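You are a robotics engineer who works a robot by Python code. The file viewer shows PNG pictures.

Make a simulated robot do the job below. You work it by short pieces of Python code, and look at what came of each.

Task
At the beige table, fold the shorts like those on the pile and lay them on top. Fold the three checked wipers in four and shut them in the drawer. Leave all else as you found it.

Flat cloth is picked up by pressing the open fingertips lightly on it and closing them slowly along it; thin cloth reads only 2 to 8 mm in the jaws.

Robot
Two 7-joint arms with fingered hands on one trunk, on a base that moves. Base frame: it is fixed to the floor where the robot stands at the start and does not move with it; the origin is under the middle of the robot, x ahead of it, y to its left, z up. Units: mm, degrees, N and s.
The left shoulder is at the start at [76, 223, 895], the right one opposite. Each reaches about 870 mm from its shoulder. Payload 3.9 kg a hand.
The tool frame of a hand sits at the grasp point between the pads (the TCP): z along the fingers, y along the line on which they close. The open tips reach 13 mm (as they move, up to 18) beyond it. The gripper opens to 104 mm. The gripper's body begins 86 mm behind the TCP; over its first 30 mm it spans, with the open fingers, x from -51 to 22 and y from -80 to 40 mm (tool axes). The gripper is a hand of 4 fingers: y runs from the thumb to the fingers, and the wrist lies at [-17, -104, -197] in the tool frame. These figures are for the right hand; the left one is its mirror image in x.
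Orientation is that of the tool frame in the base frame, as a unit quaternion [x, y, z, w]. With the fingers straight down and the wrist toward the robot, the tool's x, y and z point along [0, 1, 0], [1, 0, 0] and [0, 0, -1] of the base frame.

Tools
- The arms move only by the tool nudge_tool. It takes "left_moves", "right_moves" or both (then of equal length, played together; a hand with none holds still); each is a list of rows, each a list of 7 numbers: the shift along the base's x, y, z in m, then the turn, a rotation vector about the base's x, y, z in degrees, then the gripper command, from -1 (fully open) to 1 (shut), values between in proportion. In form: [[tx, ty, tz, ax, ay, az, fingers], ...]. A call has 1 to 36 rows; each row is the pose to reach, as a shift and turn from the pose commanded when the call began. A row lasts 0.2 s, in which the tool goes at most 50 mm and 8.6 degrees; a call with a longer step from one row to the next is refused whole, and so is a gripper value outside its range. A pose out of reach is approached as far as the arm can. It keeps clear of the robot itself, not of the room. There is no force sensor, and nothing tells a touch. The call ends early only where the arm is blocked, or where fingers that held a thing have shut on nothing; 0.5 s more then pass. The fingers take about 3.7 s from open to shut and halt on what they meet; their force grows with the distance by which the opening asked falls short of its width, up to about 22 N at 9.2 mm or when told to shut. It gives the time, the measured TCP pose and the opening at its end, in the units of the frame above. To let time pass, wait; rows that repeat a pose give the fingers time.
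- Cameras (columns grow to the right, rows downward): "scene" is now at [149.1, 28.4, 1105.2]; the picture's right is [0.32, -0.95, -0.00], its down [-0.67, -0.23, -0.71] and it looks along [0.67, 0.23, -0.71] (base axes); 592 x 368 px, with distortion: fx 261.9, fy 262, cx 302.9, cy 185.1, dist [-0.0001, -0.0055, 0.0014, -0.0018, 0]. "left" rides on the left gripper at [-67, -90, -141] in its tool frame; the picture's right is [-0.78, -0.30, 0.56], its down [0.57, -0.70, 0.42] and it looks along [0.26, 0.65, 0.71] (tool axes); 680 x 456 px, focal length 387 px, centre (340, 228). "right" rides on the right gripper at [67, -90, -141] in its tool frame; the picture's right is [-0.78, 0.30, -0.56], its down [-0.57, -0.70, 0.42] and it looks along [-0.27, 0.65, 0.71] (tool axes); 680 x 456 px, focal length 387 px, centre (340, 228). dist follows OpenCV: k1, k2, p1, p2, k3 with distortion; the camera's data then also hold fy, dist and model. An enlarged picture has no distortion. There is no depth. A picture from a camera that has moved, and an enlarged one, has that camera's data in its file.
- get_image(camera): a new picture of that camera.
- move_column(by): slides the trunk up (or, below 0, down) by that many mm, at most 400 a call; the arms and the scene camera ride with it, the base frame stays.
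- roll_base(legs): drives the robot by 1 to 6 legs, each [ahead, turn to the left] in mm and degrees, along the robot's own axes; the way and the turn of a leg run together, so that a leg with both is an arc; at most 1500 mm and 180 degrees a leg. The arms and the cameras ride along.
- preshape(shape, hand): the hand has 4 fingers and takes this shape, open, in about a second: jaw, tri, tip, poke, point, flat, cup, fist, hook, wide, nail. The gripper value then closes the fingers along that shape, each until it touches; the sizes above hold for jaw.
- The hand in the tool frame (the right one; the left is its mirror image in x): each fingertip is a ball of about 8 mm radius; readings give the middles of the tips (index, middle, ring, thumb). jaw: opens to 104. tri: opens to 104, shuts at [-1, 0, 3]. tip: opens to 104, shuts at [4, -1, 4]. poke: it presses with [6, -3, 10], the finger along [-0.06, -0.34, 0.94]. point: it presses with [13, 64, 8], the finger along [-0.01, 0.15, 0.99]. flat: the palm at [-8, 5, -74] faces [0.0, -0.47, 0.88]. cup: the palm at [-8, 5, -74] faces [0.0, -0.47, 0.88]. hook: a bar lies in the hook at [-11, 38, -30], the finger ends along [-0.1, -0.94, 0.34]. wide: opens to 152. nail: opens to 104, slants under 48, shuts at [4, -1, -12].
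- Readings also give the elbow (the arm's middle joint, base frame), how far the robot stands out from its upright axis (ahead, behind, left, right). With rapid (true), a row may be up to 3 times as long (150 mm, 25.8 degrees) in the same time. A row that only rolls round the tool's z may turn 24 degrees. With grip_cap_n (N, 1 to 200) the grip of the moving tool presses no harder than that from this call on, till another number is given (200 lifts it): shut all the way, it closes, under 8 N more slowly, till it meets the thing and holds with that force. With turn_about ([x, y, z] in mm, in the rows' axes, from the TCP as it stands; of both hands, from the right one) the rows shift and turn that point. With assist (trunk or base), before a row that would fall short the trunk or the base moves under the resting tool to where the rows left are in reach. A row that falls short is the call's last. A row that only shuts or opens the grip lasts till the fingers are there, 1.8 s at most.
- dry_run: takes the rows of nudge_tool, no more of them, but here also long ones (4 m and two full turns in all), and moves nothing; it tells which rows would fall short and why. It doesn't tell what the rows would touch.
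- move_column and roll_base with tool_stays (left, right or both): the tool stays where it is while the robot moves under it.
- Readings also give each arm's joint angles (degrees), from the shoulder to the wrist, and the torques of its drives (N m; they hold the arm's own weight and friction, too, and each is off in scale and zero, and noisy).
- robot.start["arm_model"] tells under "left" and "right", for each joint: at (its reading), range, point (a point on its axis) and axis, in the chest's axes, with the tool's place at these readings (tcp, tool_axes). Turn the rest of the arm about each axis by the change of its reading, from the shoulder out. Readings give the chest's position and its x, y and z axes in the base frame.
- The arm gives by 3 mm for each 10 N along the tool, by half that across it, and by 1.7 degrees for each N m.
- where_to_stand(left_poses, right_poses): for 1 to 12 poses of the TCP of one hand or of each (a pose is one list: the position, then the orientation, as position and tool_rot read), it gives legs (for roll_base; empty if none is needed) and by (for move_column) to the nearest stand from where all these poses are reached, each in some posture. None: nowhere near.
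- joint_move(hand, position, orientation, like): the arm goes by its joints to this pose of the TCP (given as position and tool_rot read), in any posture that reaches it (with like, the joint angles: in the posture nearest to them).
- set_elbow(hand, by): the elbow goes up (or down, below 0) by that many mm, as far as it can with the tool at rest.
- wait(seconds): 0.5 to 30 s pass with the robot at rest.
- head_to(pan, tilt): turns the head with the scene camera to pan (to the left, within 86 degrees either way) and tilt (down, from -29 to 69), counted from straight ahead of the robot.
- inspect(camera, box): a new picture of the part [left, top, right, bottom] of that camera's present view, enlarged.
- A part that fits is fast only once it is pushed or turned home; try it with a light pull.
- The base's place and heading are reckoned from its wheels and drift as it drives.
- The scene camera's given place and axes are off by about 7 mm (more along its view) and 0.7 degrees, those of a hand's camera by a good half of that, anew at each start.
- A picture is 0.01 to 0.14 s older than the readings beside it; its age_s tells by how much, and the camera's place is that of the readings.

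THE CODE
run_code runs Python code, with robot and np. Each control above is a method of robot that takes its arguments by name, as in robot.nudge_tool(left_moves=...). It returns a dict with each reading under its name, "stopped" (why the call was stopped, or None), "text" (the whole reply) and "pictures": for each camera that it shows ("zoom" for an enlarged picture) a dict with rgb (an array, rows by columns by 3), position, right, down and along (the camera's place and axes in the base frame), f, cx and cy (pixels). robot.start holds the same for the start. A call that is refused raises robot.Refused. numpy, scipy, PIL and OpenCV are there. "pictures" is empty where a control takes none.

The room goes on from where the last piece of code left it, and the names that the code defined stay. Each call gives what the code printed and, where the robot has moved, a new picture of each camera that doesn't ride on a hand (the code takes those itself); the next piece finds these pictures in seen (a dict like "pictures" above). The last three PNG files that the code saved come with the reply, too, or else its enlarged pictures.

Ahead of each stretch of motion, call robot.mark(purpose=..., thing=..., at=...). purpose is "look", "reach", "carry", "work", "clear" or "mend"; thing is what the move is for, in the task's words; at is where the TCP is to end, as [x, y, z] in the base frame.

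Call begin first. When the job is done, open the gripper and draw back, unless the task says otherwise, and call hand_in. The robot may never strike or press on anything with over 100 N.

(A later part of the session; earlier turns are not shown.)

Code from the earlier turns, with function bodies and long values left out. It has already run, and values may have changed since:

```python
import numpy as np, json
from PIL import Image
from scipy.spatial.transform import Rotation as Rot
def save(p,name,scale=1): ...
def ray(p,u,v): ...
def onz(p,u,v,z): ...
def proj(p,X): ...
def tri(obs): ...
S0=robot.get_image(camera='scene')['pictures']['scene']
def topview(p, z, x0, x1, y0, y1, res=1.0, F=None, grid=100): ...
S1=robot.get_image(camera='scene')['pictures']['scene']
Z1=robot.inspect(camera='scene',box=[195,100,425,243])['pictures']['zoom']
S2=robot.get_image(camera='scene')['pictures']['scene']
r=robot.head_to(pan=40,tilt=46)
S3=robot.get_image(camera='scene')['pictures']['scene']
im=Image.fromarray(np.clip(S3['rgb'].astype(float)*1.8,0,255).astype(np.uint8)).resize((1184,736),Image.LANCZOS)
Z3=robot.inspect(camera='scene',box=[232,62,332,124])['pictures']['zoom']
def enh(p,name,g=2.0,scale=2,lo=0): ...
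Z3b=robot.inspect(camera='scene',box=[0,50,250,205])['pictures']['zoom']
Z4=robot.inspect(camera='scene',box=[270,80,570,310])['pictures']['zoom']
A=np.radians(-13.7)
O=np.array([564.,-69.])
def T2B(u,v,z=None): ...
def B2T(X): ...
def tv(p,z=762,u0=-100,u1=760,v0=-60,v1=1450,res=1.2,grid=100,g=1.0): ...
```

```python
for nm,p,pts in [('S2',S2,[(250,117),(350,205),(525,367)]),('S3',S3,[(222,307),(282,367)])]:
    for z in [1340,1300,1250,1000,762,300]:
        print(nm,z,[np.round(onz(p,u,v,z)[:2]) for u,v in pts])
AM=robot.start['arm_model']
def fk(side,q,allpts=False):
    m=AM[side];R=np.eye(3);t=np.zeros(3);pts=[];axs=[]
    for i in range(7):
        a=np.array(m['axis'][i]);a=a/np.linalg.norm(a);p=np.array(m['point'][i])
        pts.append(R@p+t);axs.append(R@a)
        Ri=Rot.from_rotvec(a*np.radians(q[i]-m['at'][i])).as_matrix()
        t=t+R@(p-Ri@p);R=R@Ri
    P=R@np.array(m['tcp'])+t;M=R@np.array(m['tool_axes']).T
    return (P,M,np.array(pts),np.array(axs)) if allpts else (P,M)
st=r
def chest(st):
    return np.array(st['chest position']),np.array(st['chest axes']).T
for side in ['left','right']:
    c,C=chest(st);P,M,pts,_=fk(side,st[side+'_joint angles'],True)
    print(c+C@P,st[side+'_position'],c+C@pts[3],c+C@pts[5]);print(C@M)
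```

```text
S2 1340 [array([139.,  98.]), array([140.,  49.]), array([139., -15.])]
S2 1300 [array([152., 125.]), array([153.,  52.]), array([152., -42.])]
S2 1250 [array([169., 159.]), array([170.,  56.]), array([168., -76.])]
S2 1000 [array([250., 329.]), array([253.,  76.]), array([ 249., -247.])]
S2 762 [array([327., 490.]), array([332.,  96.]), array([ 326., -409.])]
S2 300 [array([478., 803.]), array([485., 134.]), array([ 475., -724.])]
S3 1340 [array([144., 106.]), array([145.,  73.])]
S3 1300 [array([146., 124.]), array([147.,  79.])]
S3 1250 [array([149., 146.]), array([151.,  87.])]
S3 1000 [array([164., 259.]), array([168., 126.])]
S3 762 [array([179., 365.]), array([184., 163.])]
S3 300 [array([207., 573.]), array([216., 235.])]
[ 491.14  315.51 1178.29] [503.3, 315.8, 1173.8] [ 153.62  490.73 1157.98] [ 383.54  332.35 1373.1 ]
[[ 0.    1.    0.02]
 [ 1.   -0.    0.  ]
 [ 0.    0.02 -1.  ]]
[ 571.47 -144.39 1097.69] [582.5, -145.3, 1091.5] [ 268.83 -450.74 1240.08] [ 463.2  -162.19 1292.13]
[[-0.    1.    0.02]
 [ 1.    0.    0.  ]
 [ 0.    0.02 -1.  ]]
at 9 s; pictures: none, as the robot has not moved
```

```python
from scipy.optimize import least_squares
R0m=np.array([[0,1,0],[1,0,0],[0,0,-1.]]).T
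def ori(side,yaw=0,pitch=0,lean=0,base=True):
    # yaw: about up (table frame); pitch>0: fingers point toward tool +y (away from wrist); lean>0: wrist leans to ring-finger side
    sg=1 if side=='right' else -1
    M=Rot.from_euler('z',yaw+(np.degrees(A) if base else 0),degrees=True).as_matrix()@R0m@Rot.from_euler('x',-pitch,degrees=True).as_matrix()@Rot.from_euler('y',sg*lean,degrees=True).as_matrix()
    return M
def ik(side,P,M,q0,w=0.02):
    lo,hi=np.array(AM[side]['range']).T
    def f(q):
        p,m=fk(side,q)
        return np.r_[p-P,np.degrees(Rot.from_matrix(m@M.T).as_rotvec())*3,w*(q-q0)]
    s=least_squares(f,np.clip(q0,lo+4,hi-4),bounds=(lo+3,hi-3))
    return s.x,np.linalg.norm(s.fun[:3]),np.linalg.norm(s.fun[3:6])/3
def test(side,stand,zc,uvz,yaw,pitch=0,lean=0,q0=None):
    u0,v0,h=stand
    Rz=Rot.from_euler('z',h,degrees=True).as_matrix()
    P=Rz.T@(np.array(uvz,float)-[u0,v0,0])-[22,0,zc]
    M=Rz.T@ori(side,yaw,pitch,lean,False)
    Ct=Rot.from_euler('y',0.024).as_matrix()
    q,e,ea=ik(side,Ct.T@P,Ct.T@M,np.array(q0 if q0 is not None else AM[side]['at']))
    el=Rz@(fk(side,q,True)[2][3]+[22,0,zc])+[u0,v0,0]
    return np.round(q),round(e,1),round(ea,1),np.round(el)
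print(ori('right',0,20,0,False)[:,2],ori('right',0,0,20,False)[:,2])
for h in [0,8,14]:
  for zc in [980,1060]:
    print('h',h,'zc',zc)
    for yaw,pi,le in [(0,0,0),(-15,0,0),(-25,3,10),(-35,4,20)]:
        print('  R',yaw,pi,le,test('right',(-205,620,h),zc,(640,418,775),yaw,pi,le))
    print('  L',test('left',(-205,620,h),zc,(530,850,775),0))
```

```text
[ 0.34  0.   -0.94] [ 0.    0.34 -0.94]
h 0 zc 980
  R 0 0 0 (array([ 83.,  26., -67.,  29.,  70., -53.,  23.]), np.float64(0.1), np.float64(0.1), array([184., 378., 981.]))
  R -15 0 0 (array([ 84.,  24., -73.,  29.,  64., -57.,  44.]), np.float64(0.1), np.float64(0.0), array([184., 390., 981.]))
  R -25 3 10 (array([ 77.,  33., -67.,  47.,  52., -57.,  66.]), np.float64(0.0), np.float64(0.0), array([175., 334., 961.]))
  R -35 4 20 (array([ 71.,  37., -64.,  56.,  43., -56.,  85.]), np.float64(0.0), np.float64(0.0), array([164., 307., 945.]))
  L (array([ 49.,  39., -30.,  84.,  37., -77.,  33.]), np.float64(0.0), np.float64(0.0), array([116., 979., 866.]))
h 0 zc 1060
  R 0 0 0 (array([ 81.,  21., -87.,  21.,  87., -41.,  23.]), np.float64(2.7), np.float64(0.9), array([ 182.,  400., 1034.]))
  R -15 0 0 (array([ 83.,  18., -99.,  21.,  85., -44.,  46.]), np.float64(2.6), np.float64(0.9), array([ 182.,  412., 1034.]))
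  R -25 3 10 (array([ 72.,  28., -71.,  39.,  50., -48.,  68.]), np.float64(0.0), np.float64(0.0), array([ 173.,  354., 1009.]))
  R -35 4 20 (array([ 67.,  32., -67.,  49.,  39., -48.,  88.]), np.float64(0.0), np.float64(0.0), array([162., 324., 992.]))
  L (array([ 44.,  36., -32.,  80.,  32., -69.,  33.]), np.float64(0.0), np.float64(0.0), array([101., 971., 915.]))
h 8 zc 980
  R 0 0 0 (array([ 71.,  47., -61.,  55.,  62., -58.,  34.]), np.float64(0.0), np.float64(0.0), array([194., 317., 964.]))
  R -15 0 0 (array([ 73.,  45., -64.,  54.,  55., -63.,  53.]), np.float64(0.0), np.float64(0.0), array([198., 328., 966.]))
  R -25 3 10 (array([ 68.,  50., -61.,  63.,  49., -61.,  71.]), np.float64(0.0), np.float64(0.0), array([186., 299., 954.]))
  R -35 4 20 (array([ 63.,  52., -58.,  70.,  41., -59.,  88.]), np.float64(0.0), np.float64(0.0), array([174., 281., 939.]))
  L (array([ 58.,  29., -36.,  73.,  37., -74.,  31.]), np.float64(0.0), np.float64(0.0), array([106., 963., 880.]))
h 8 zc 1060
  R 0 0 0 (array([ 67.,  43., -64.,  49.,  60., -49.,  35.]), np.float64(0.0), np.float64(0.0), array([ 194.,  329., 1013.]))
  R -15 0 0 (array([ 68.,  41., -68.,  49.,  52., -55.,  55.]), np.float64(0.0), np.float64(0.0), array([ 197.,  340., 1014.]))
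  R -25 3 10 (array([ 63.,  45., -65.,  58.,  44., -53.,  74.]), np.float64(0.0), np.float64(0.0), array([ 184.,  311., 1001.]))
  R -35 4 20 (array([ 58.,  47., -61.,  64.,  36., -52.,  92.]), np.float64(0.0), np.float64(0.0), array([172., 294., 985.]))
  L (array([ 53.,  26., -38.,  69.,  32., -66.,  31.]), np.float64(0.0), np.float64(0.0), array([ 93., 954., 928.]))
h 14 zc 980
  R 0 0 0 (array([ 65.,  59., -57.,  65.,  61., -59.,  38.]), np.float64(0.0), np.float64(0.0), array([200., 297., 963.]))
  R -15 0 0 (array([ 66.,  57., -61.,  65.,  54., -65.,  56.]), np.float64(0.0), np.float64(0.0), array([205., 308., 964.]))
  R -25 3 10 (array([ 61.,  61., -58.,  72.,  49., -62.,  74.]), np.float64(0.0), np.float64(0.0), array([192., 285., 954.]))
  R -35 4 20 (array([ 56.,  63., -55.,  77.,  42., -60.,  91.]), np.float64(0.0), np.float64(0.0), array([180., 269., 942.]))
  L (array([ 65.,  20., -39.,  63.,  37., -71.,  28.]), np.float64(0.0), np.float64(0.0), array([ 96., 947., 896.]))
h 14 zc 1060
  R 0 0 0 (array([ 60.,  55., -61.,  61.,  59., -50.,  40.]), np.float64(0.0), np.float64(0.0), array([ 199.,  307., 1013.]))
  R -15 0 0 (array([ 62.,  53., -64.,  60.,  51., -57.,  60.]), np.float64(0.0), np.float64(0.0), array([ 204.,  317., 1013.]))
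  R -25 3 10 (array([ 56.,  56., -61.,  67.,  44., -54.,  78.]), np.float64(0.0), np.float64(0.0), array([ 191.,  295., 1002.]))
  R -35 4 20 (array([ 51.,  58., -57.,  72.,  36., -53.,  95.]), np.float64(0.0), np.float64(0.0), array([178., 280., 987.]))
  L (array([ 60.,  17., -41.,  59.,  33., -63.,  28.]), np.float64(0.0), np.float64(0.0), array([ 86., 937., 945.]))
at 9 s; pictures: none, as the robot has not moved
```

```python
def simlegs(pose,legs):
    x,y,h=pose;h=np.radians(h);path=[(x,y)]
    for d,t in legs:
        t=np.radians(t)
        for i in range(20):
            h+=t/40;x+=d/20*np.cos(h);y+=d/20*np.sin(h);h+=t/40;path.append((x,y))
    return np.array([x,y,np.degrees(h)]),np.array(path)
cur=r['robot x, y, heading']
goal=np.r_[T2B(-400,588),10+np.degrees(A)]
def f(x): 
    return simlegs(cur,[[0,x[0]],[x[1],0],[0,x[2]]])[0]-goal
x=least_squares(f,[60,600,-60]).x
legs=[[0,float(x[0])],[float(x[1]),0],[0,float(x[2])]]
print(goal,legs)
robot.mark(purpose="reach",thing="the shorts",at=[float(goal[0]+580),float(goal[1]-180),1090])
r=robot.roll_base(legs=legs)
print(r['text'])
r=robot.head_to(pan=5,tilt=45)
S4=robot.get_image(camera='scene')['pictures']['scene'];save(S4,'S4.png',2)
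Image.fromarray(tv(S4,g=1.3)).save('t1.png')
```

```text
[314.64 597.01  -3.7 ] [[0, 62.15682260760309], [673.7594561503857, 0], [0, -65.9568226076031]]
clock: 18.2
left_position: [815.5, 902.6, 1173.8]
left_tool_rot: [0.727, 0.687, 0.001, 0.001]
left_opening: 103.8
left_shape: jaw
left_fingertips: [[-11.5, 59.0, 2.9], [11.2, 59.9, 4.3], [35.0, 60.9, 0.8], [0.1, -60.6, 0.7]]
left_joint angles: [15.3, 68.0, 12.3, 135.4, 65.2, -97.3, 41.0]
left_joint torques: [7.73, 7.53, 6.64, 0.8, -1.02, 0.47, -0.01]
left_elbow: [472.9, 1094.0, 1155.9]
right_position: [867.8, 437.2, 1092.2]
right_tool_rot: [0.727, 0.687, 0.002, 0.001]
right_opening: 103.7
right_shape: jaw
right_fingertips: [[11.3, 59.2, 3.5], [-11.4, 60.2, 4.1], [-35.0, 60.3, -0.4], [-0.1, -59.5, 0.8]]
right_joint angles: [60.1, 70.3, -54.6, 127.8, 52.7, -79.5, 71.6]
right_joint torques: [15.15, 7.03, 9.22, -0.13, -1.48, 0.19, -0.25]
right_elbow: [532.1, 148.9, 1239.8]
trunk travel left (down, up): [-697.0, 243.0]
robot x, y, heading: [296.6, 612.5, -3.2]
stands out: [660.0, 230.0, 570.0, 520.0]
chest position: [312.3, 614.7, 1246.6]
chest axes: [[0.9983, -0.0568, -0.0141], [0.0568, 0.9984, -0.0009], [0.0141, 0.0001, 0.9999]]
head pan, tilt: [40.1, 46.0]
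at 20 s; pictures: scene, S4.png, t1.png
```

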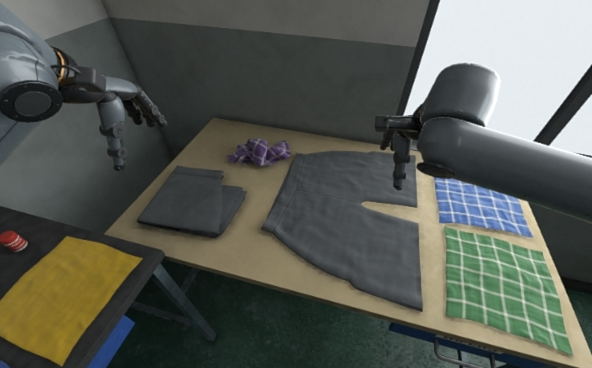

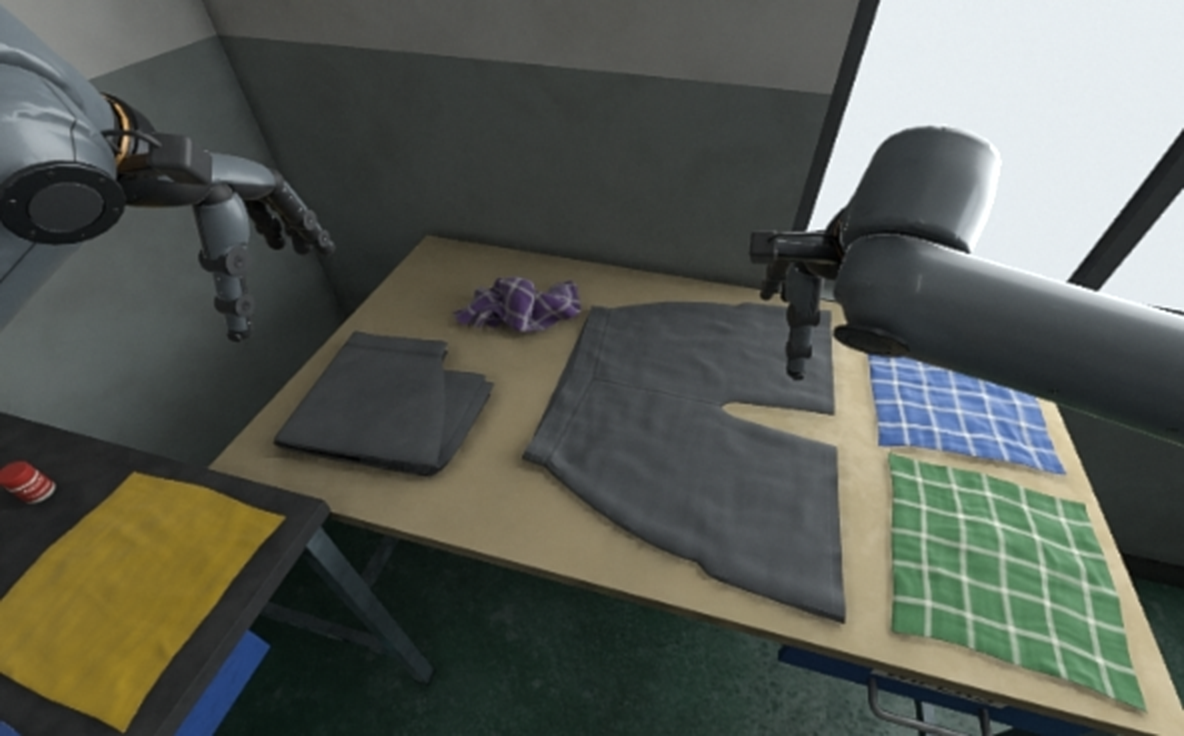

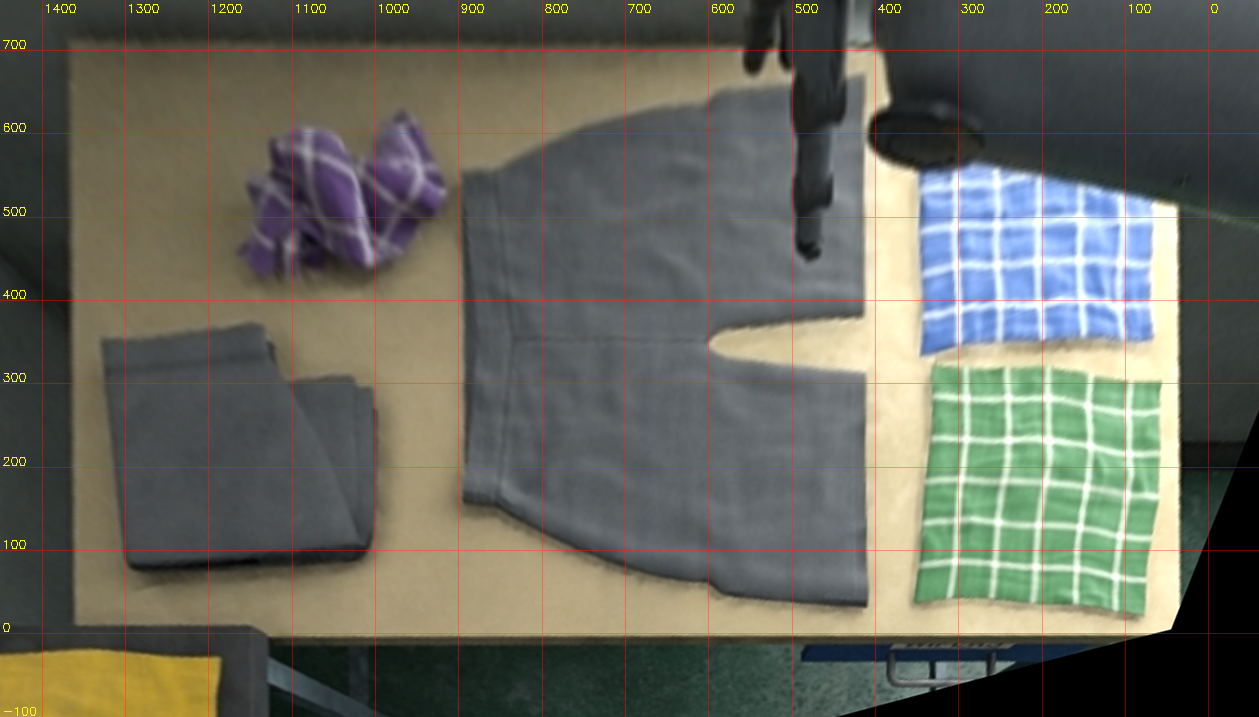

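```python
Zp=robot.inspect(camera='scene',box=[125,155,265,242])['pictures']['zoom'];enh(Zp,'Zp.png',2.2)
Zw=robot.inspect(camera='scene',box=[215,122,315,184])['pictures']['zoom'];enh(Zw,'Zw.png',2.2)
Zs=robot.inspect(camera='scene',box=[200,140,480,316])['pictures']['zoom']
L4=robot.get_image(camera='left')['pictures']['left'];R4=robot.get_image(camera='right')['pictures']['right']
Image.fromarray(np.hstack([L4['rgb'],R4['rgb']])).save('LR.png')
```

```text
at 20 s; pictures: Zp.png, Zw.png, LR.png
```

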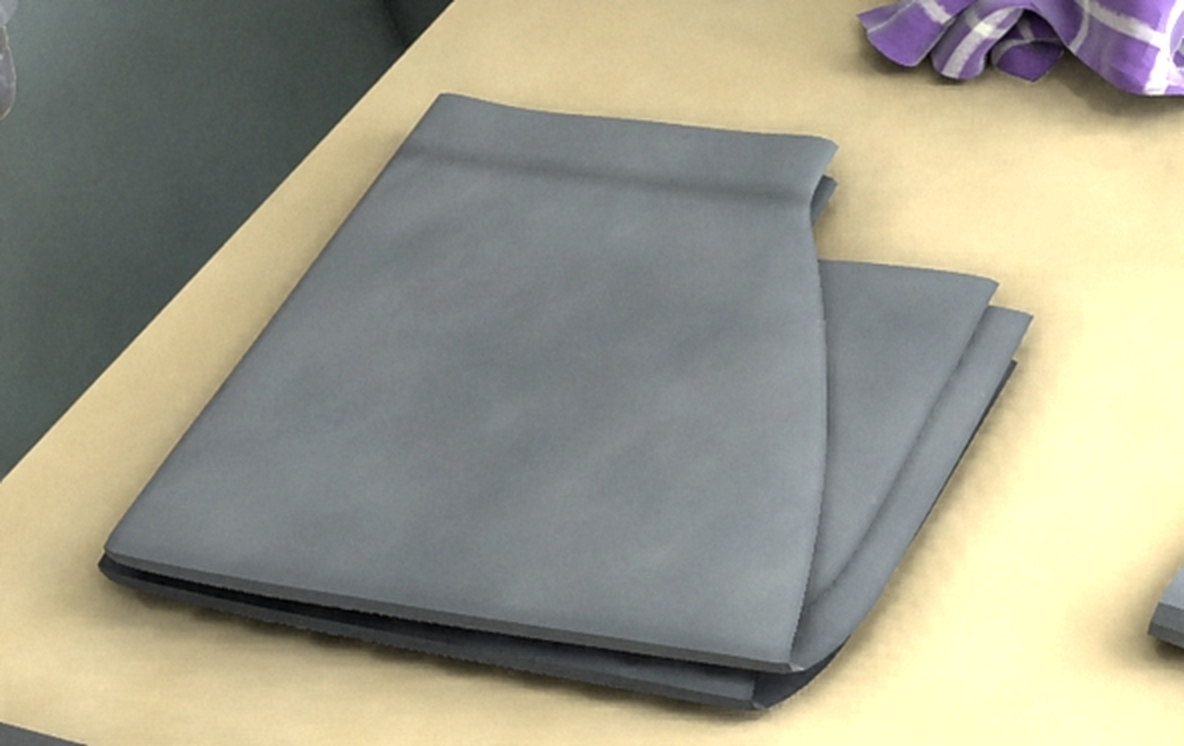

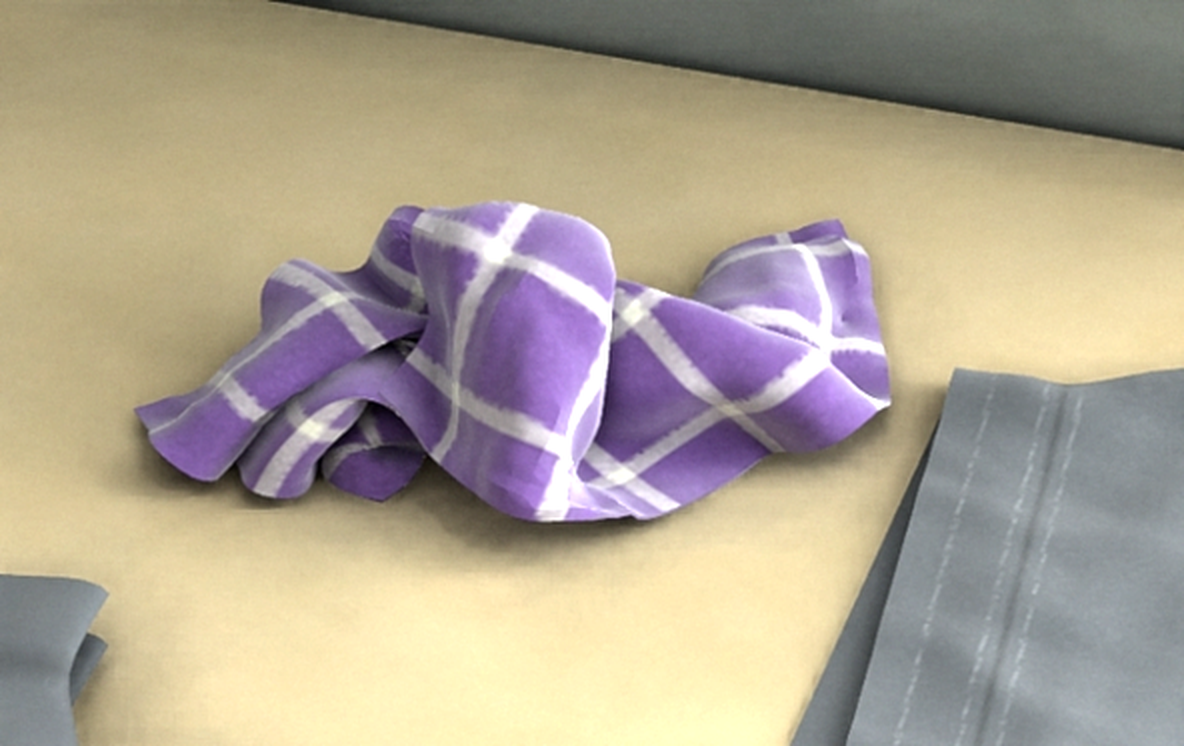

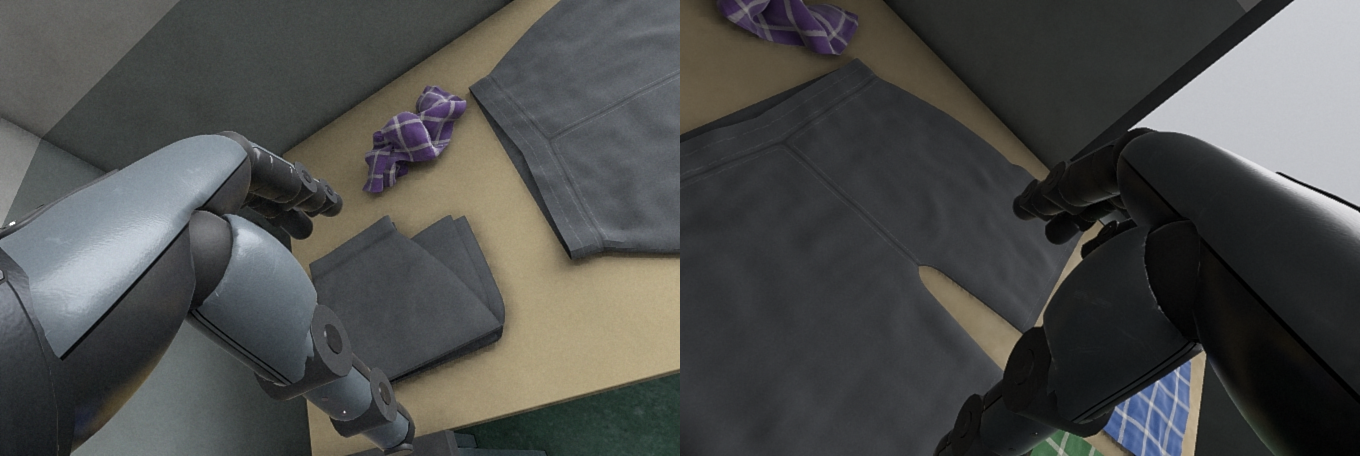

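```python
ZL=robot.inspect(camera='left',box=[340,60,680,288])['pictures']['zoom'];enh(ZL,'a.png',1.8,1.5)
ZR=robot.inspect(camera='right',box=[20,40,420,308])['pictures']['zoom'];enh(ZR,'b.png',2.2,1.5)
enh(Zs,'c.png',1.8,2)
```

```text
at 20 s; pictures: a.png, b.png, c.png
```

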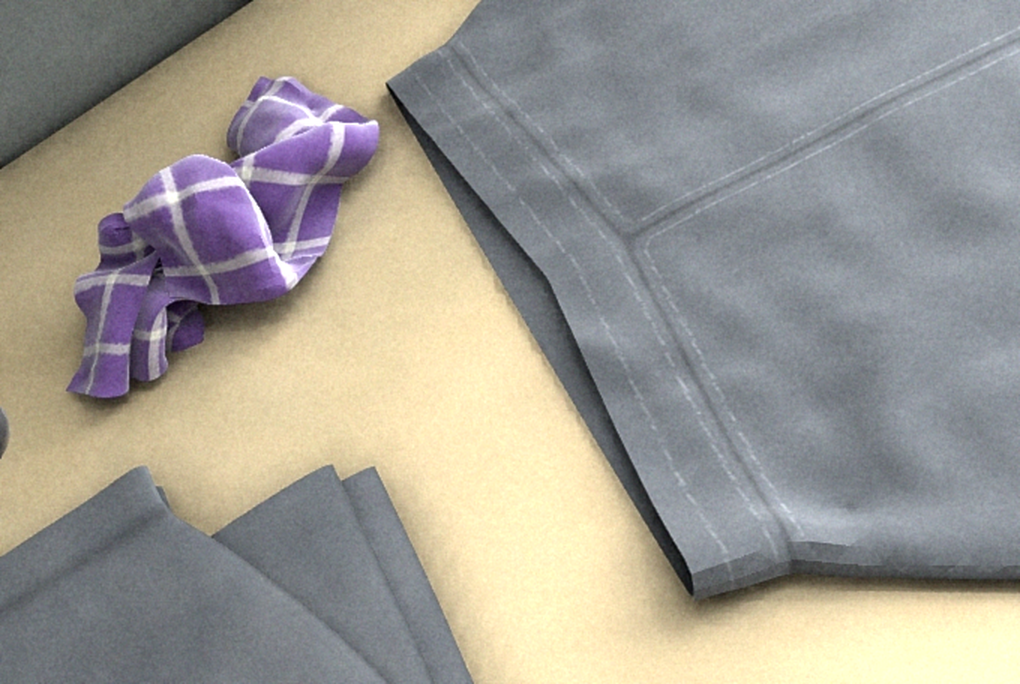

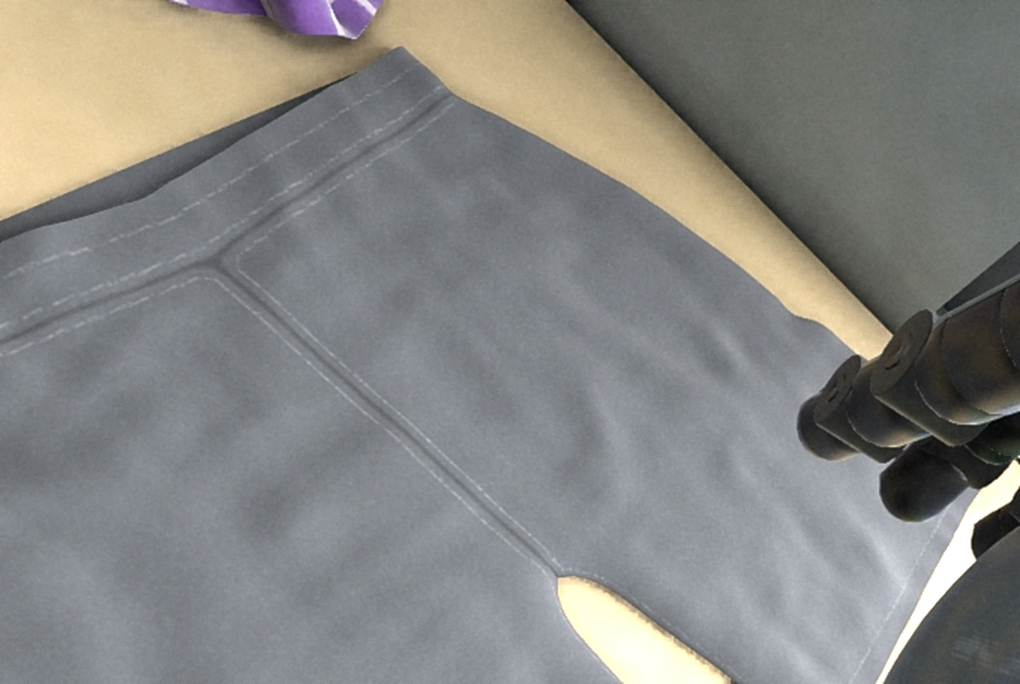

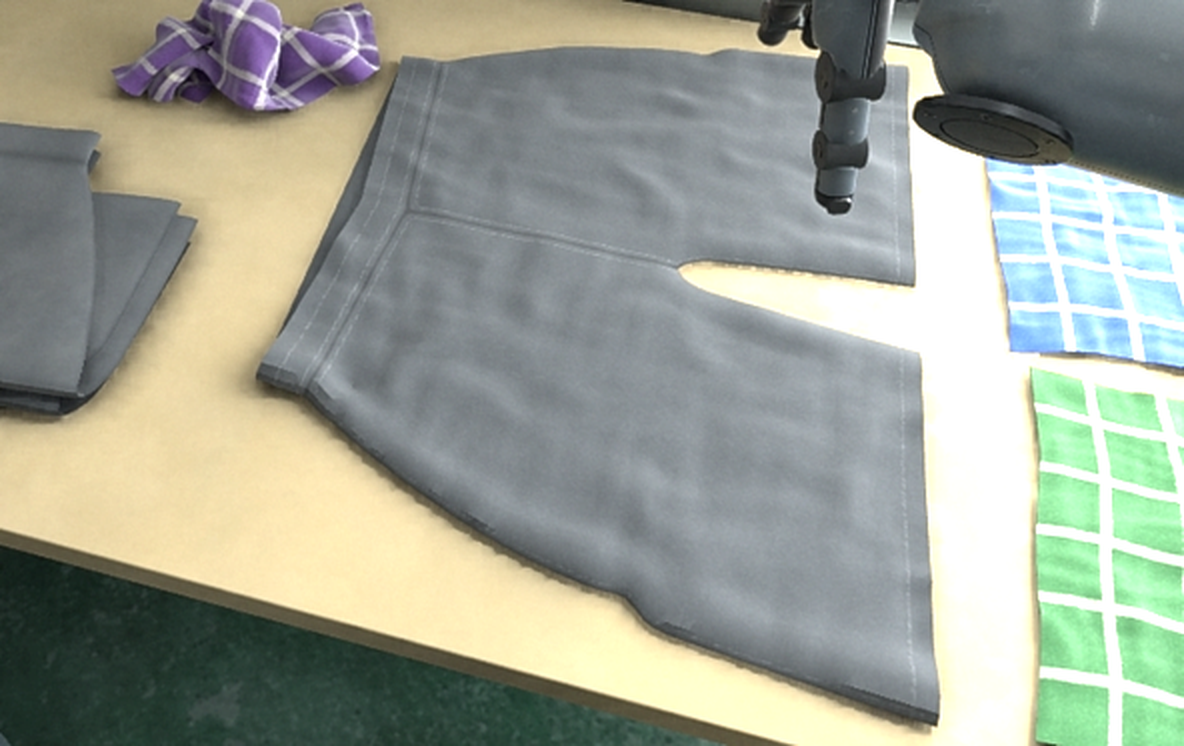

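```python
def T(obs):
    X,res=tri([(p,u/s,v/s) for p,u,v,s in obs]);return B2T(X),res
print('waist far',T([(ZL,387,84,1.5),(ZR,402,47,1.5),(Zs,402,57,2)]), T([(ZL,387,84,1.5),(ZR,402,47,1.5)]))
print('T seam',T([(ZL,630,238,1.5),(ZR,219,262,1.5),(Zs,408,212,2)]),T([(ZL,630,238,1.5),(ZR,219,262,1.5)]))
print('crotch',T([(ZR,558,577,1.5),(Zs,679,267,2)]))
print('waist near low',T([(ZL,694,598,1.5),(Zs,256,378,2)]))
print('waist near up',T([(ZL,693,572,1.5),(Zs,261,364,2)]))
print('pile waist R',T([(ZL,146,467,1.5),(Zp,838,146,2)]))
print('pile hem1',T([(ZL,331,464,1.5),(Zp,998,283,2)]))
print('pile hem2',T([(ZL,374,466,1.5),(Zp,1033,317,2)]))
print('purple cornerL',T([(ZL,67,390,1.5),(Zw,135,410,2)]))
print('purple top',T([(ZL,173,198,1.5),(Zw,497,255,2)]))
print('purple right',T([(ZL,377,122,1.5),(Zw,889,403,2),(ZR,357,37,1.5)]))
for n,(u,v) in dict(hemFar=(907,67),hemFarIn=(915,284),hemNearIn=(919,354),hemNear=(938,722)).items(): print(n,B2T(onz(Zs,u/2,v/2,768)))
for n,(u,v,z) in dict(wl=(440,95,785),wr=(838,146,785),fl=(104,548,785),fr=(795,668,785),flb=(98,568,770),frb=(757,708,765),h2=(1033,317,777)).items(): print(n,B2T(onz(Zp,u/2,v/2,z)))
print(B2T(r['robot x, y, heading'][:2]))
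```

```text
waist far (array([524.98, 885.24, 785.35]), array([0.9, 1.1, 2. ])) (array([525.72, 884.44, 785.35]), array([0., 0.]))
T seam (array([341.82, 825.42, 774.54]), array([2.3, 0.9, 2.8])) (array([342.23, 824.31, 775.91]), array([0.9, 0.9]))
crotch (array([339.45, 600.17, 773.5 ]), array([0.8, 0.8]))
waist near low (array([150.77, 885.7 , 777.51]), array([4.3, 4.3]))
waist near up (array([155.77, 881.96, 790.41]), array([4.8, 4.8]))
pile waist R (array([ 319.8 , 1090.04,  818.22]), array([2.6, 2.6]))
pile hem1 (array([276.9 , 999.43, 803.77]), array([3.2, 3.2]))
pile hem2 (array([268.37, 981.2 , 797.7 ]), array([3.4, 3.4]))
purple cornerL (array([ 406.  , 1126.78,  812.45]), array([2.1, 2.1]))
purple top (array([ 454.29, 1015.23,  859.63]), array([0.4, 0.4]))
purple right (array([504.08, 900.96, 784.41]), array([1.7, 2.5, 2.2]))
hemFar [659.32 414.49 768.  ]
hemFarIn [376.44 414.58 768.  ]
hemNearIn [305.66 413.56 768.  ]
hemNear [ 31.07 410.78 768.  ]
wl [ 330.26 1303.74  785.  ]
wr [ 347.19 1113.58  785.  ]
fl [  73.96 1275.12  785.  ]
fr [  94.38 1000.43  785.  ]
flb [  73.11 1285.15  770.  ]
frb [  86.1  1016.34  765.  ]
h2 [281.19 992.32 777.  ]
[-421.2   598.78]
at 20 s; pictures: none, as the robot has not moved
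```

```python
from scipy.spatial.transform import Slerp
from scipy.interpolate import PchipInterpolator
cmd={}
def g_of(op): return float(np.clip(1-op/52.,-1,1))
def sync(r,keepg=True):
    global last
    last=r
    for s in ('left','right'):
        g=cmd[s][2] if (s in cmd and keepg) else -1.
        cmd[s]=(np.array(r[s+'_position'],float),Rot.from_quat(r[s+'_tool_rot']).as_matrix(),g)
def rows_of(side,poses):
    P0,M0,_=cmd[side]
    return [[*map(float,(P-P0)/1000),*map(float,np.degrees(Rot.from_matrix(M@M0.T).as_rotvec())),float(np.clip(g,-1,1))] for P,M,g in poses]
def W(side,u,v,z,yaw=0,pitch=0,lean=0,op=None,g=None):
    return (T2B(u,v,z),ori(side,yaw,pitch,lean),g if g is not None else (g_of(op) if op is not None else cmd[side][2]))
def traj(side,wps,ns,start=None,smooth=True):
    # wps: poses; ns: rows for each segment
    pts=[start or cmd[side]]+list(wps);t=np.r_[0,np.cumsum(ns)].astype(float)
    Ps=np.array([p[0] for p in pts]);gs=np.array([p[2] for p in pts])
    tt=np.arange(1,int(t[-1])+1)
    if smooth and len(pts)>2: P=PchipInterpolator(t,Ps)(tt)
    else: P=np.stack([np.interp(tt,t,Ps[:,i]) for i in range(3)],1)
    Ms=Slerp(t,Rot.from_matrix([p[1] for p in pts]))(tt).as_matrix()
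    G=np.interp(tt,t,gs)
    return list(zip(P,Ms,G))
def brief(r,sides=('left','right')):
    print('t',r['clock'],'stopped',r['stopped'])
    for s in sides:
        P=np.array(r[s+'_position']);M=Rot.from_quat(r[s+'_tool_rot']).as_matrix()
        print(s,'uvz',B2T(P),'err',P-cmd[s][0],'aerr',np.degrees(Rot.from_matrix(M@cmd[s][1].T).as_rotvec()),'op',r[s+'_opening'])
        print('   tips',r[s+'_fingertips'],'\n   q',r[s+'_joint angles'],'tq',r[s+'_joint torques'],'elb',B2T(r[s+'_elbow']))
    b=r['robot x, y, heading'];print('base',B2T(b[:2]),b[2]-np.degrees(A),'chest z',r['chest position'][2])
def go(L=None,R=None,dry=False,quiet=False,**kw):
    global last
    a={}
    if L: a['left_moves']=rows_of('left',L)
    if R: a['right_moves']=rows_of('right',R)
    if dry:
        d=robot.dry_run(**a);print(d['text']);return d
    r=robot.nudge_tool(**a,**kw);last=r
    if L: cmd['left']=L[-1]
    if R: cmd['right']=R[-1]
    first=r['text'].split('clock:')[0].strip()
    if first: print('NOTE:',first)
    if not quiet: brief(r,[s for s,x in (('left',L),('right',R)) if x])
    if r['stopped']: print(r['text']);sync(r)
    return r
def mark(purpose,thing,P): robot.mark(purpose=purpose,thing=thing,at=[float(x) for x in P])
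mark("reach","the shorts' far corners",T2B(625,445,830))
r=robot.move_column(by=-175)
t0=r['clock']
r=robot.roll_base(legs=[[195,0]]);print(r['stopped'],r['clock']-t0);sync(r);brief(r)
Lp=traj('left',[W('left',505,852,850,0,op=50)],[12]);Rp=traj('right',[W('right',615,447,850,0,op=50)],[12])
go(Lp,Rp,dry=True)
```

```text
None 2.099999999999998
t 24.4 stopped None
left uvz [ 208.34 1041.58  998.5 ] err [0. 0. 0.] aerr [0. 0. 0.] op 103.8
   tips [[-11.5, 59.0, 2.9], [11.2, 59.9, 4.3], [35.0, 60.9, 0.8], [0.1, -60.6, 0.7]] 
   q [17.9, 68.5, 8.5, 132.5, 64.7, -96.0, 40.6] tq [8.28, 7.59, 7.05, 1.01, -1.02, 0.37, -0.01] elb [-160.99 1146.39  986.2 ]
right uvz [372.12 601.96 916.3 ] err [0. 0. 0.] aerr [0. 0. 0.] op 103.7
   tips [[11.3, 59.2, 3.5], [-11.4, 60.2, 4.1], [-35.0, 60.3, -0.4], [-0.1, -59.5, 0.8]] 
   q [60.6, 68.4, -55.5, 124.4, 52.8, -78.8, 70.1] tq [14.82, 7.87, 9.67, 0.61, -1.44, 0.34, -0.21] elb [ 123.2  250.4 1062. ]
base [-221.52  638.91] 10.900000000000002 chest z 1069.8
every row is in reach
left fingertips at the last pose, as now bent (base frame): [[1310.0, 614.0, 847.0], [1317.0, 636.0, 846.0], [1322.0, 659.0, 850.0], [1198.0, 654.0, 849.0]]
right fingertips at the last pose, as now bent (base frame): [[1327.0, 218.0, 847.0], [1323.0, 195.0, 846.0], [1317.0, 172.0, 850.0], [1209.0, 234.0, 849.0]]
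at 24 s; pictures: scene
```

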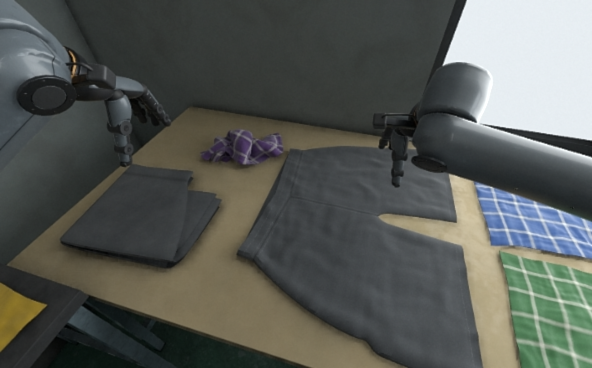

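```python
def snap(c): return robot.get_image(camera=c)['pictures'][c]
def zoom(c,box): return robot.inspect(camera=c,box=[float(b) for b in box])['pictures']['zoom']
S5=snap('scene');Zs5=zoom('scene',[230,125,480,280]);L5=snap('left');R5=snap('right')
r=go(Lp,Rp)
L6=snap('left');R6=snap('right')
enh(L6,'a.png',1.5,1.5);enh(R6,'b.png',1.5,1.5);enh(Zs5,'c.png',1.8,2)
```

```text
t 28.0 stopped None
left uvz [505.07 852.06 849.7 ] err [ 0.08  0.04 -0.3 ] aerr [-0.27 -0.21  0.21] op 49.8
   tips [[-9.7, 31.6, 4.2], [11.9, 32.5, 3.7], [31.8, 33.3, -0.5], [0.1, -33.8, 3.3]] 
   q [63.5, 27.1, -46.6, 67.8, 41.6, -67.8, 35.0] tq [19.02, 3.21, 6.5, 3.81, -1.07, 0.44, -0.03] elb [ 71.44 977.84 984.  ]
right uvz [614.65 446.47 849.4 ] err [-0.47 -0.43 -0.6 ] aerr [-0.14  0.18  0.3 ] op 49.9
   tips [[10.2, 33.4, 4.1], [-10.9, 33.2, 4.3], [-31.9, 33.3, 0.2], [0.6, -33.6, 3.3]] 
   q [67.5, 49.2, -59.6, 56.8, 59.7, -56.9, 36.1] tq [22.1, 9.35, 7.45, 0.86, -1.14, 0.58, -0.29] elb [ 171.41  335.13 1040.  ]
base [-221.52  638.91] 10.900000000000002 chest z 1070.3
at 28 s; pictures: scene, a.png, b.png, c.png
```

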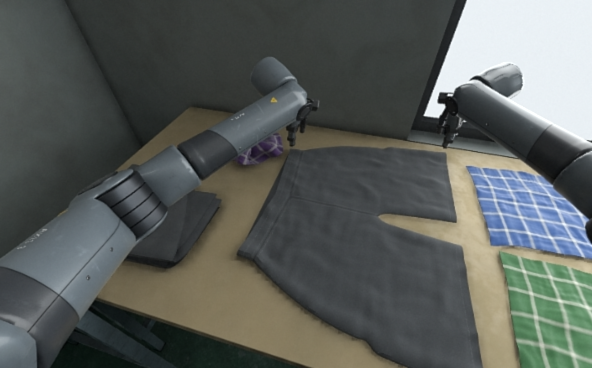

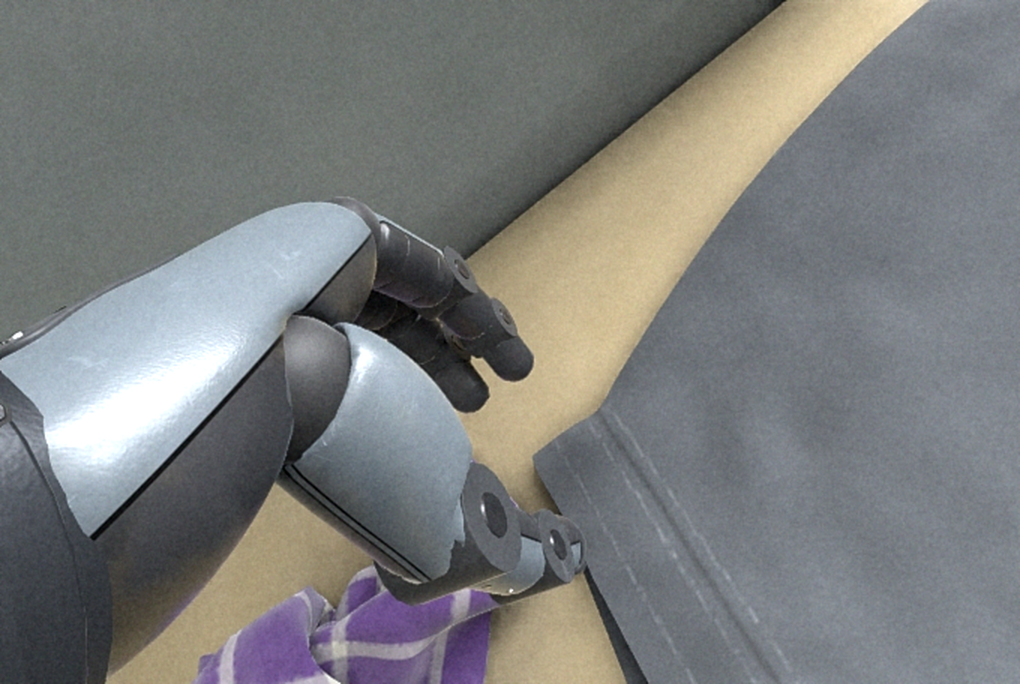

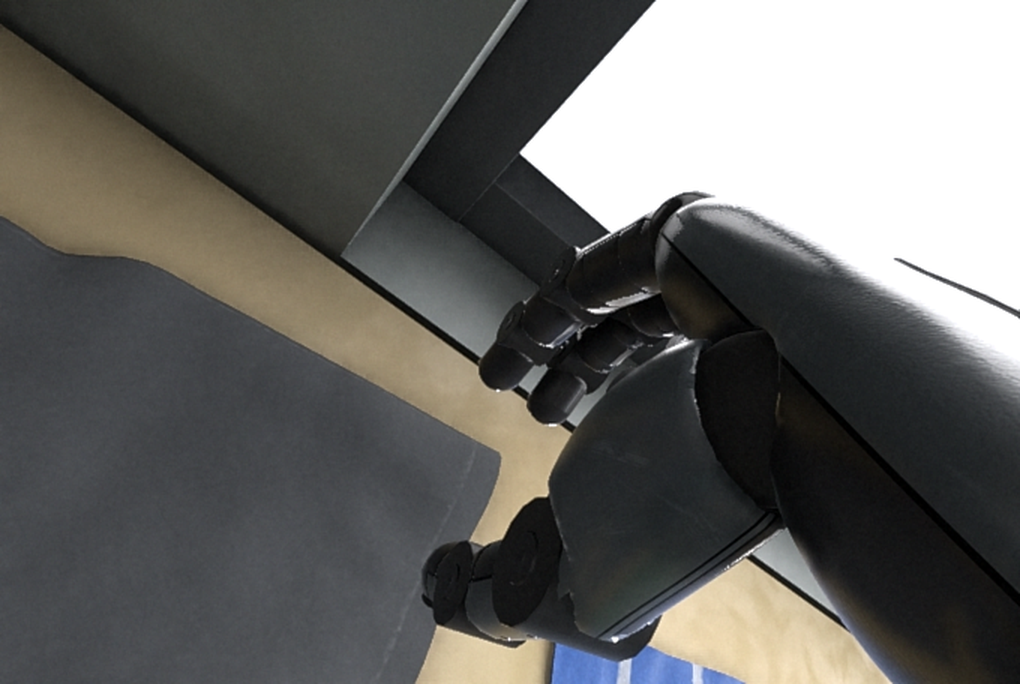

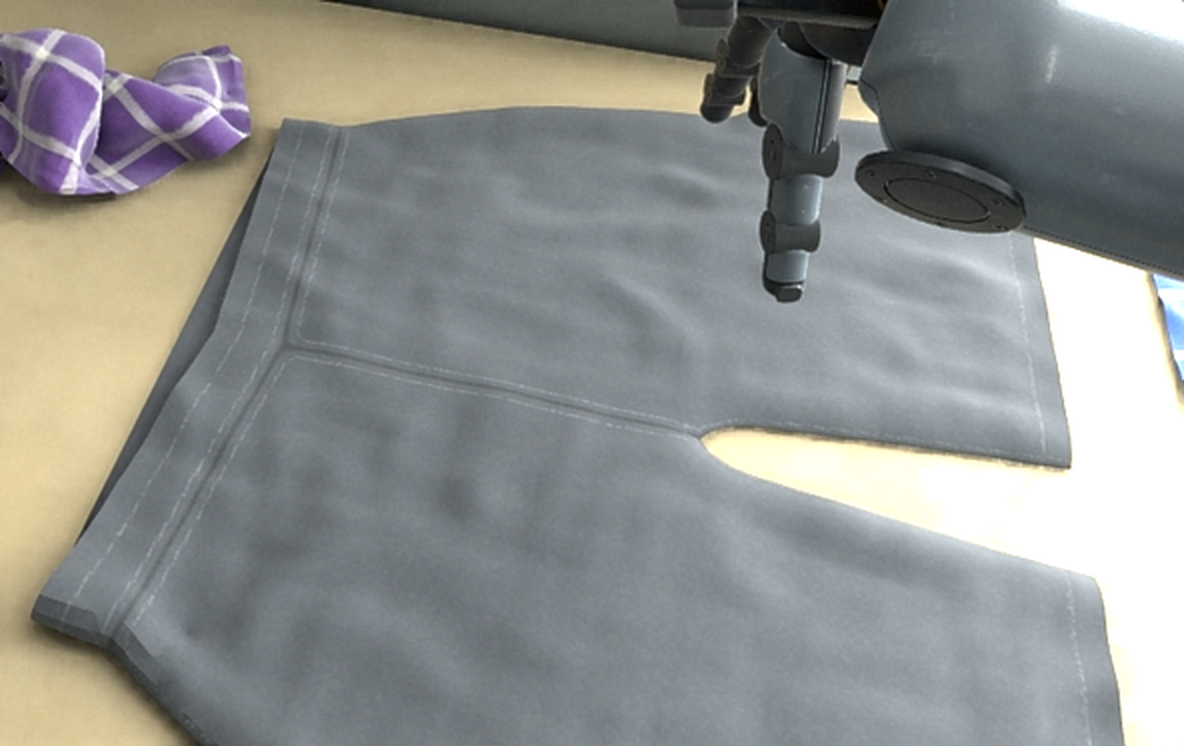

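```python
enh(L5,'a.png',1.5,1.5);enh(R5,'b.png',1.8,1.5)
Zs6=zoom('scene',[270,110,490,246]);enh(Zs6,'c.png',1.6,2)
```

```text
at 28 s; pictures: a.png, b.png, c.png
```

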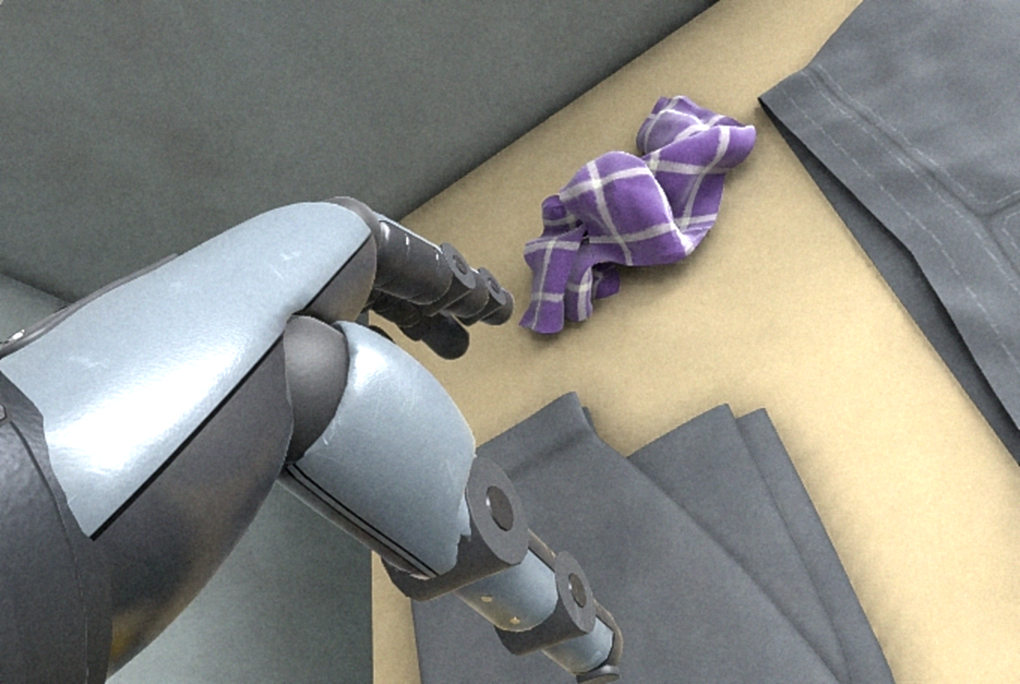

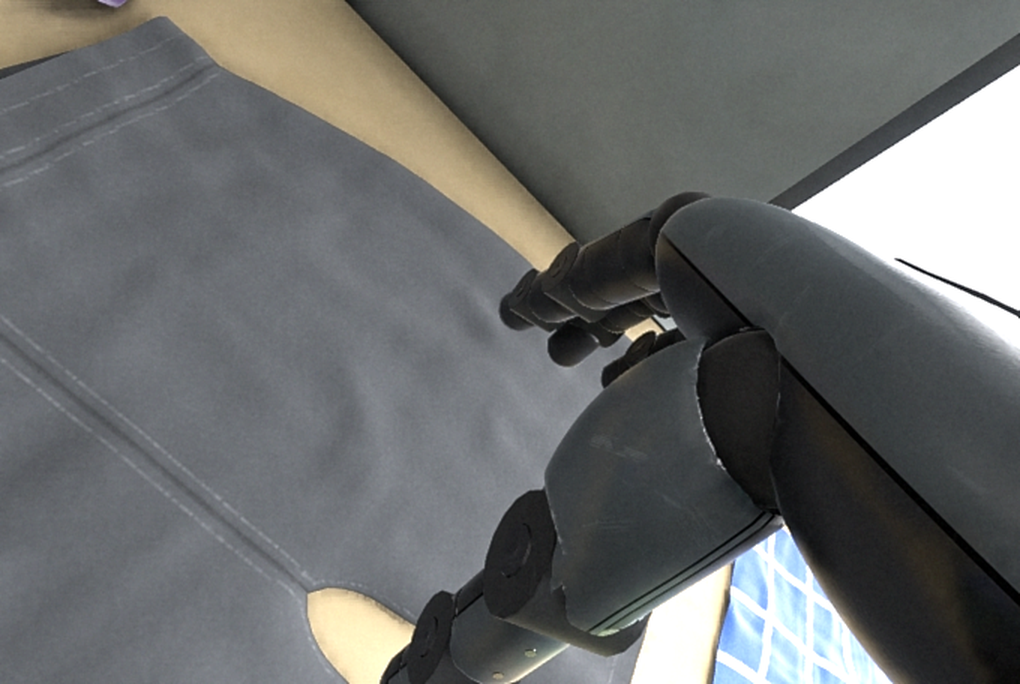

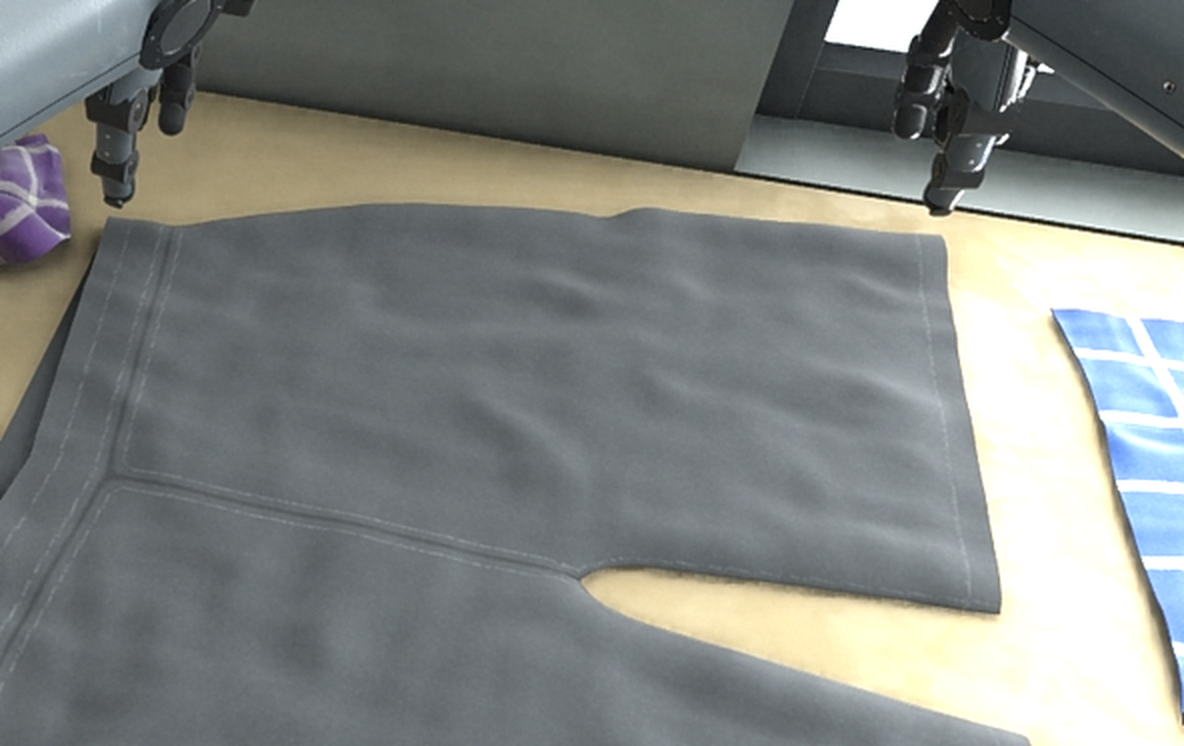

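```python
print('waist corner LL',T([(L5,759,98,1.5),(L6,533,457,1.5)]))
print('waist corner LLR',T([(L5,759,98,1.5),(L6,533,457,1.5),(R5,163,16,1.5)]))
print('waist notch',T([(L5,808,64,1.5),(L6,600,409,1.5),(R5,217,65,1.5)]))
print('waist corner LS',T([(L6,533,457,1.5),(Zs6,108,217,2)]))
print('hem corner RS',T([(R6,500,454,1.5),(Zs6,945,237,2)]))
print('crotch RS',T([(R5,307,594,1.5),(Zs6,580,579,2)]))
print('wall corner RS',T([(R6,342,257,1.5),(Zs6,735,171,2)]))
print('pile wr',T([(L5,575,392,1.5),(S5,192,171,1)]),T([(L5,575,392,1.5),(ZL,146,467,1.5)]))
for z in [765,770,775,780]: print(z,B2T(onz(R6,500/1.5,454/1.5,z)),B2T(onz(L6,533/1.5,457/1.5,z)),B2T(onz(Zs6,945/2,237/2,z)),B2T(onz(Zs6,108/2,217/2,z)))
def tips(r,s):
    P=np.array(r[s+'_position']);M=Rot.from_quat(r[s+'_tool_rot']).as_matrix()
    return P+np.array(r[s+'_fingertips'])@M.T
for s in ['left','right']: print(s,proj(Zs6,tips(r,s))*2)
print(proj(L6,tips(r,'left'))*1.5,proj(R6,tips(r,'right'))*1.5)
```

```text
waist corner LL (array([557.21, 883.73, 757.11]), array([0.6, 0.6]))
waist corner LLR (array([543.74, 885.06, 770.69]), array([1.6, 8.8, 7.5]))
waist notch (array([543.42, 844.32, 774.33]), array([1.6, 7.6, 6.3]))
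waist corner LS (array([556.4 , 889.07, 759.74]), array([6.3, 6.3]))
hem corner RS (array([667.66, 411.04, 765.19]), array([1.4, 1.4]))
crotch RS (array([346.99, 599.74, 766.74]), array([0.7, 0.7]))
wall corner RS (array([715.12, 526.87, 757.76]), array([0.6, 0.6]))
pile wr (array([ 327.91, 1089.14,  817.5 ]), array([3.8, 3.8])) (array([ 362.67, 1107.54,  767.44]), array([0.5, 0.5]))
765 [667.53 412.53 765.  ] [551.84 879.95 765.  ] [668.66 409.33 765.  ] [552.7 893.7 765. ]
770 [664.37 414.78 770.  ] [548.79 877.84 770.  ] [661.26 411.86 770.  ] [546.43 891.52 770.  ]
775 [661.2  417.03 775.  ] [545.75 875.73 775.  ] [653.87 414.39 775.  ] [540.16 889.34 775.  ]
780 [658.04 419.28 780.  ] [542.71 873.61 780.  ] [646.47 416.92 780.  ] [533.9  887.16 780.  ]
left [[183.15 130.78]
 [145.79 123.33]
 [111.48 110.78]
 [131.56 195.8 ]]
right [[913.15 128.76]
 [954.11 134.94]
 [998.47 134.15]
 [945.75 200.56]]
[[509.07 368.7 ]
 [459.67 400.87]
 [409.58 425.61]
 [550.83 564.86]] [[509.75 365.89]
 [555.98 400.38]
 [607.78 428.39]
 [465.38 565.86]]
at 28 s; pictures: none, as the robot has not moved
```

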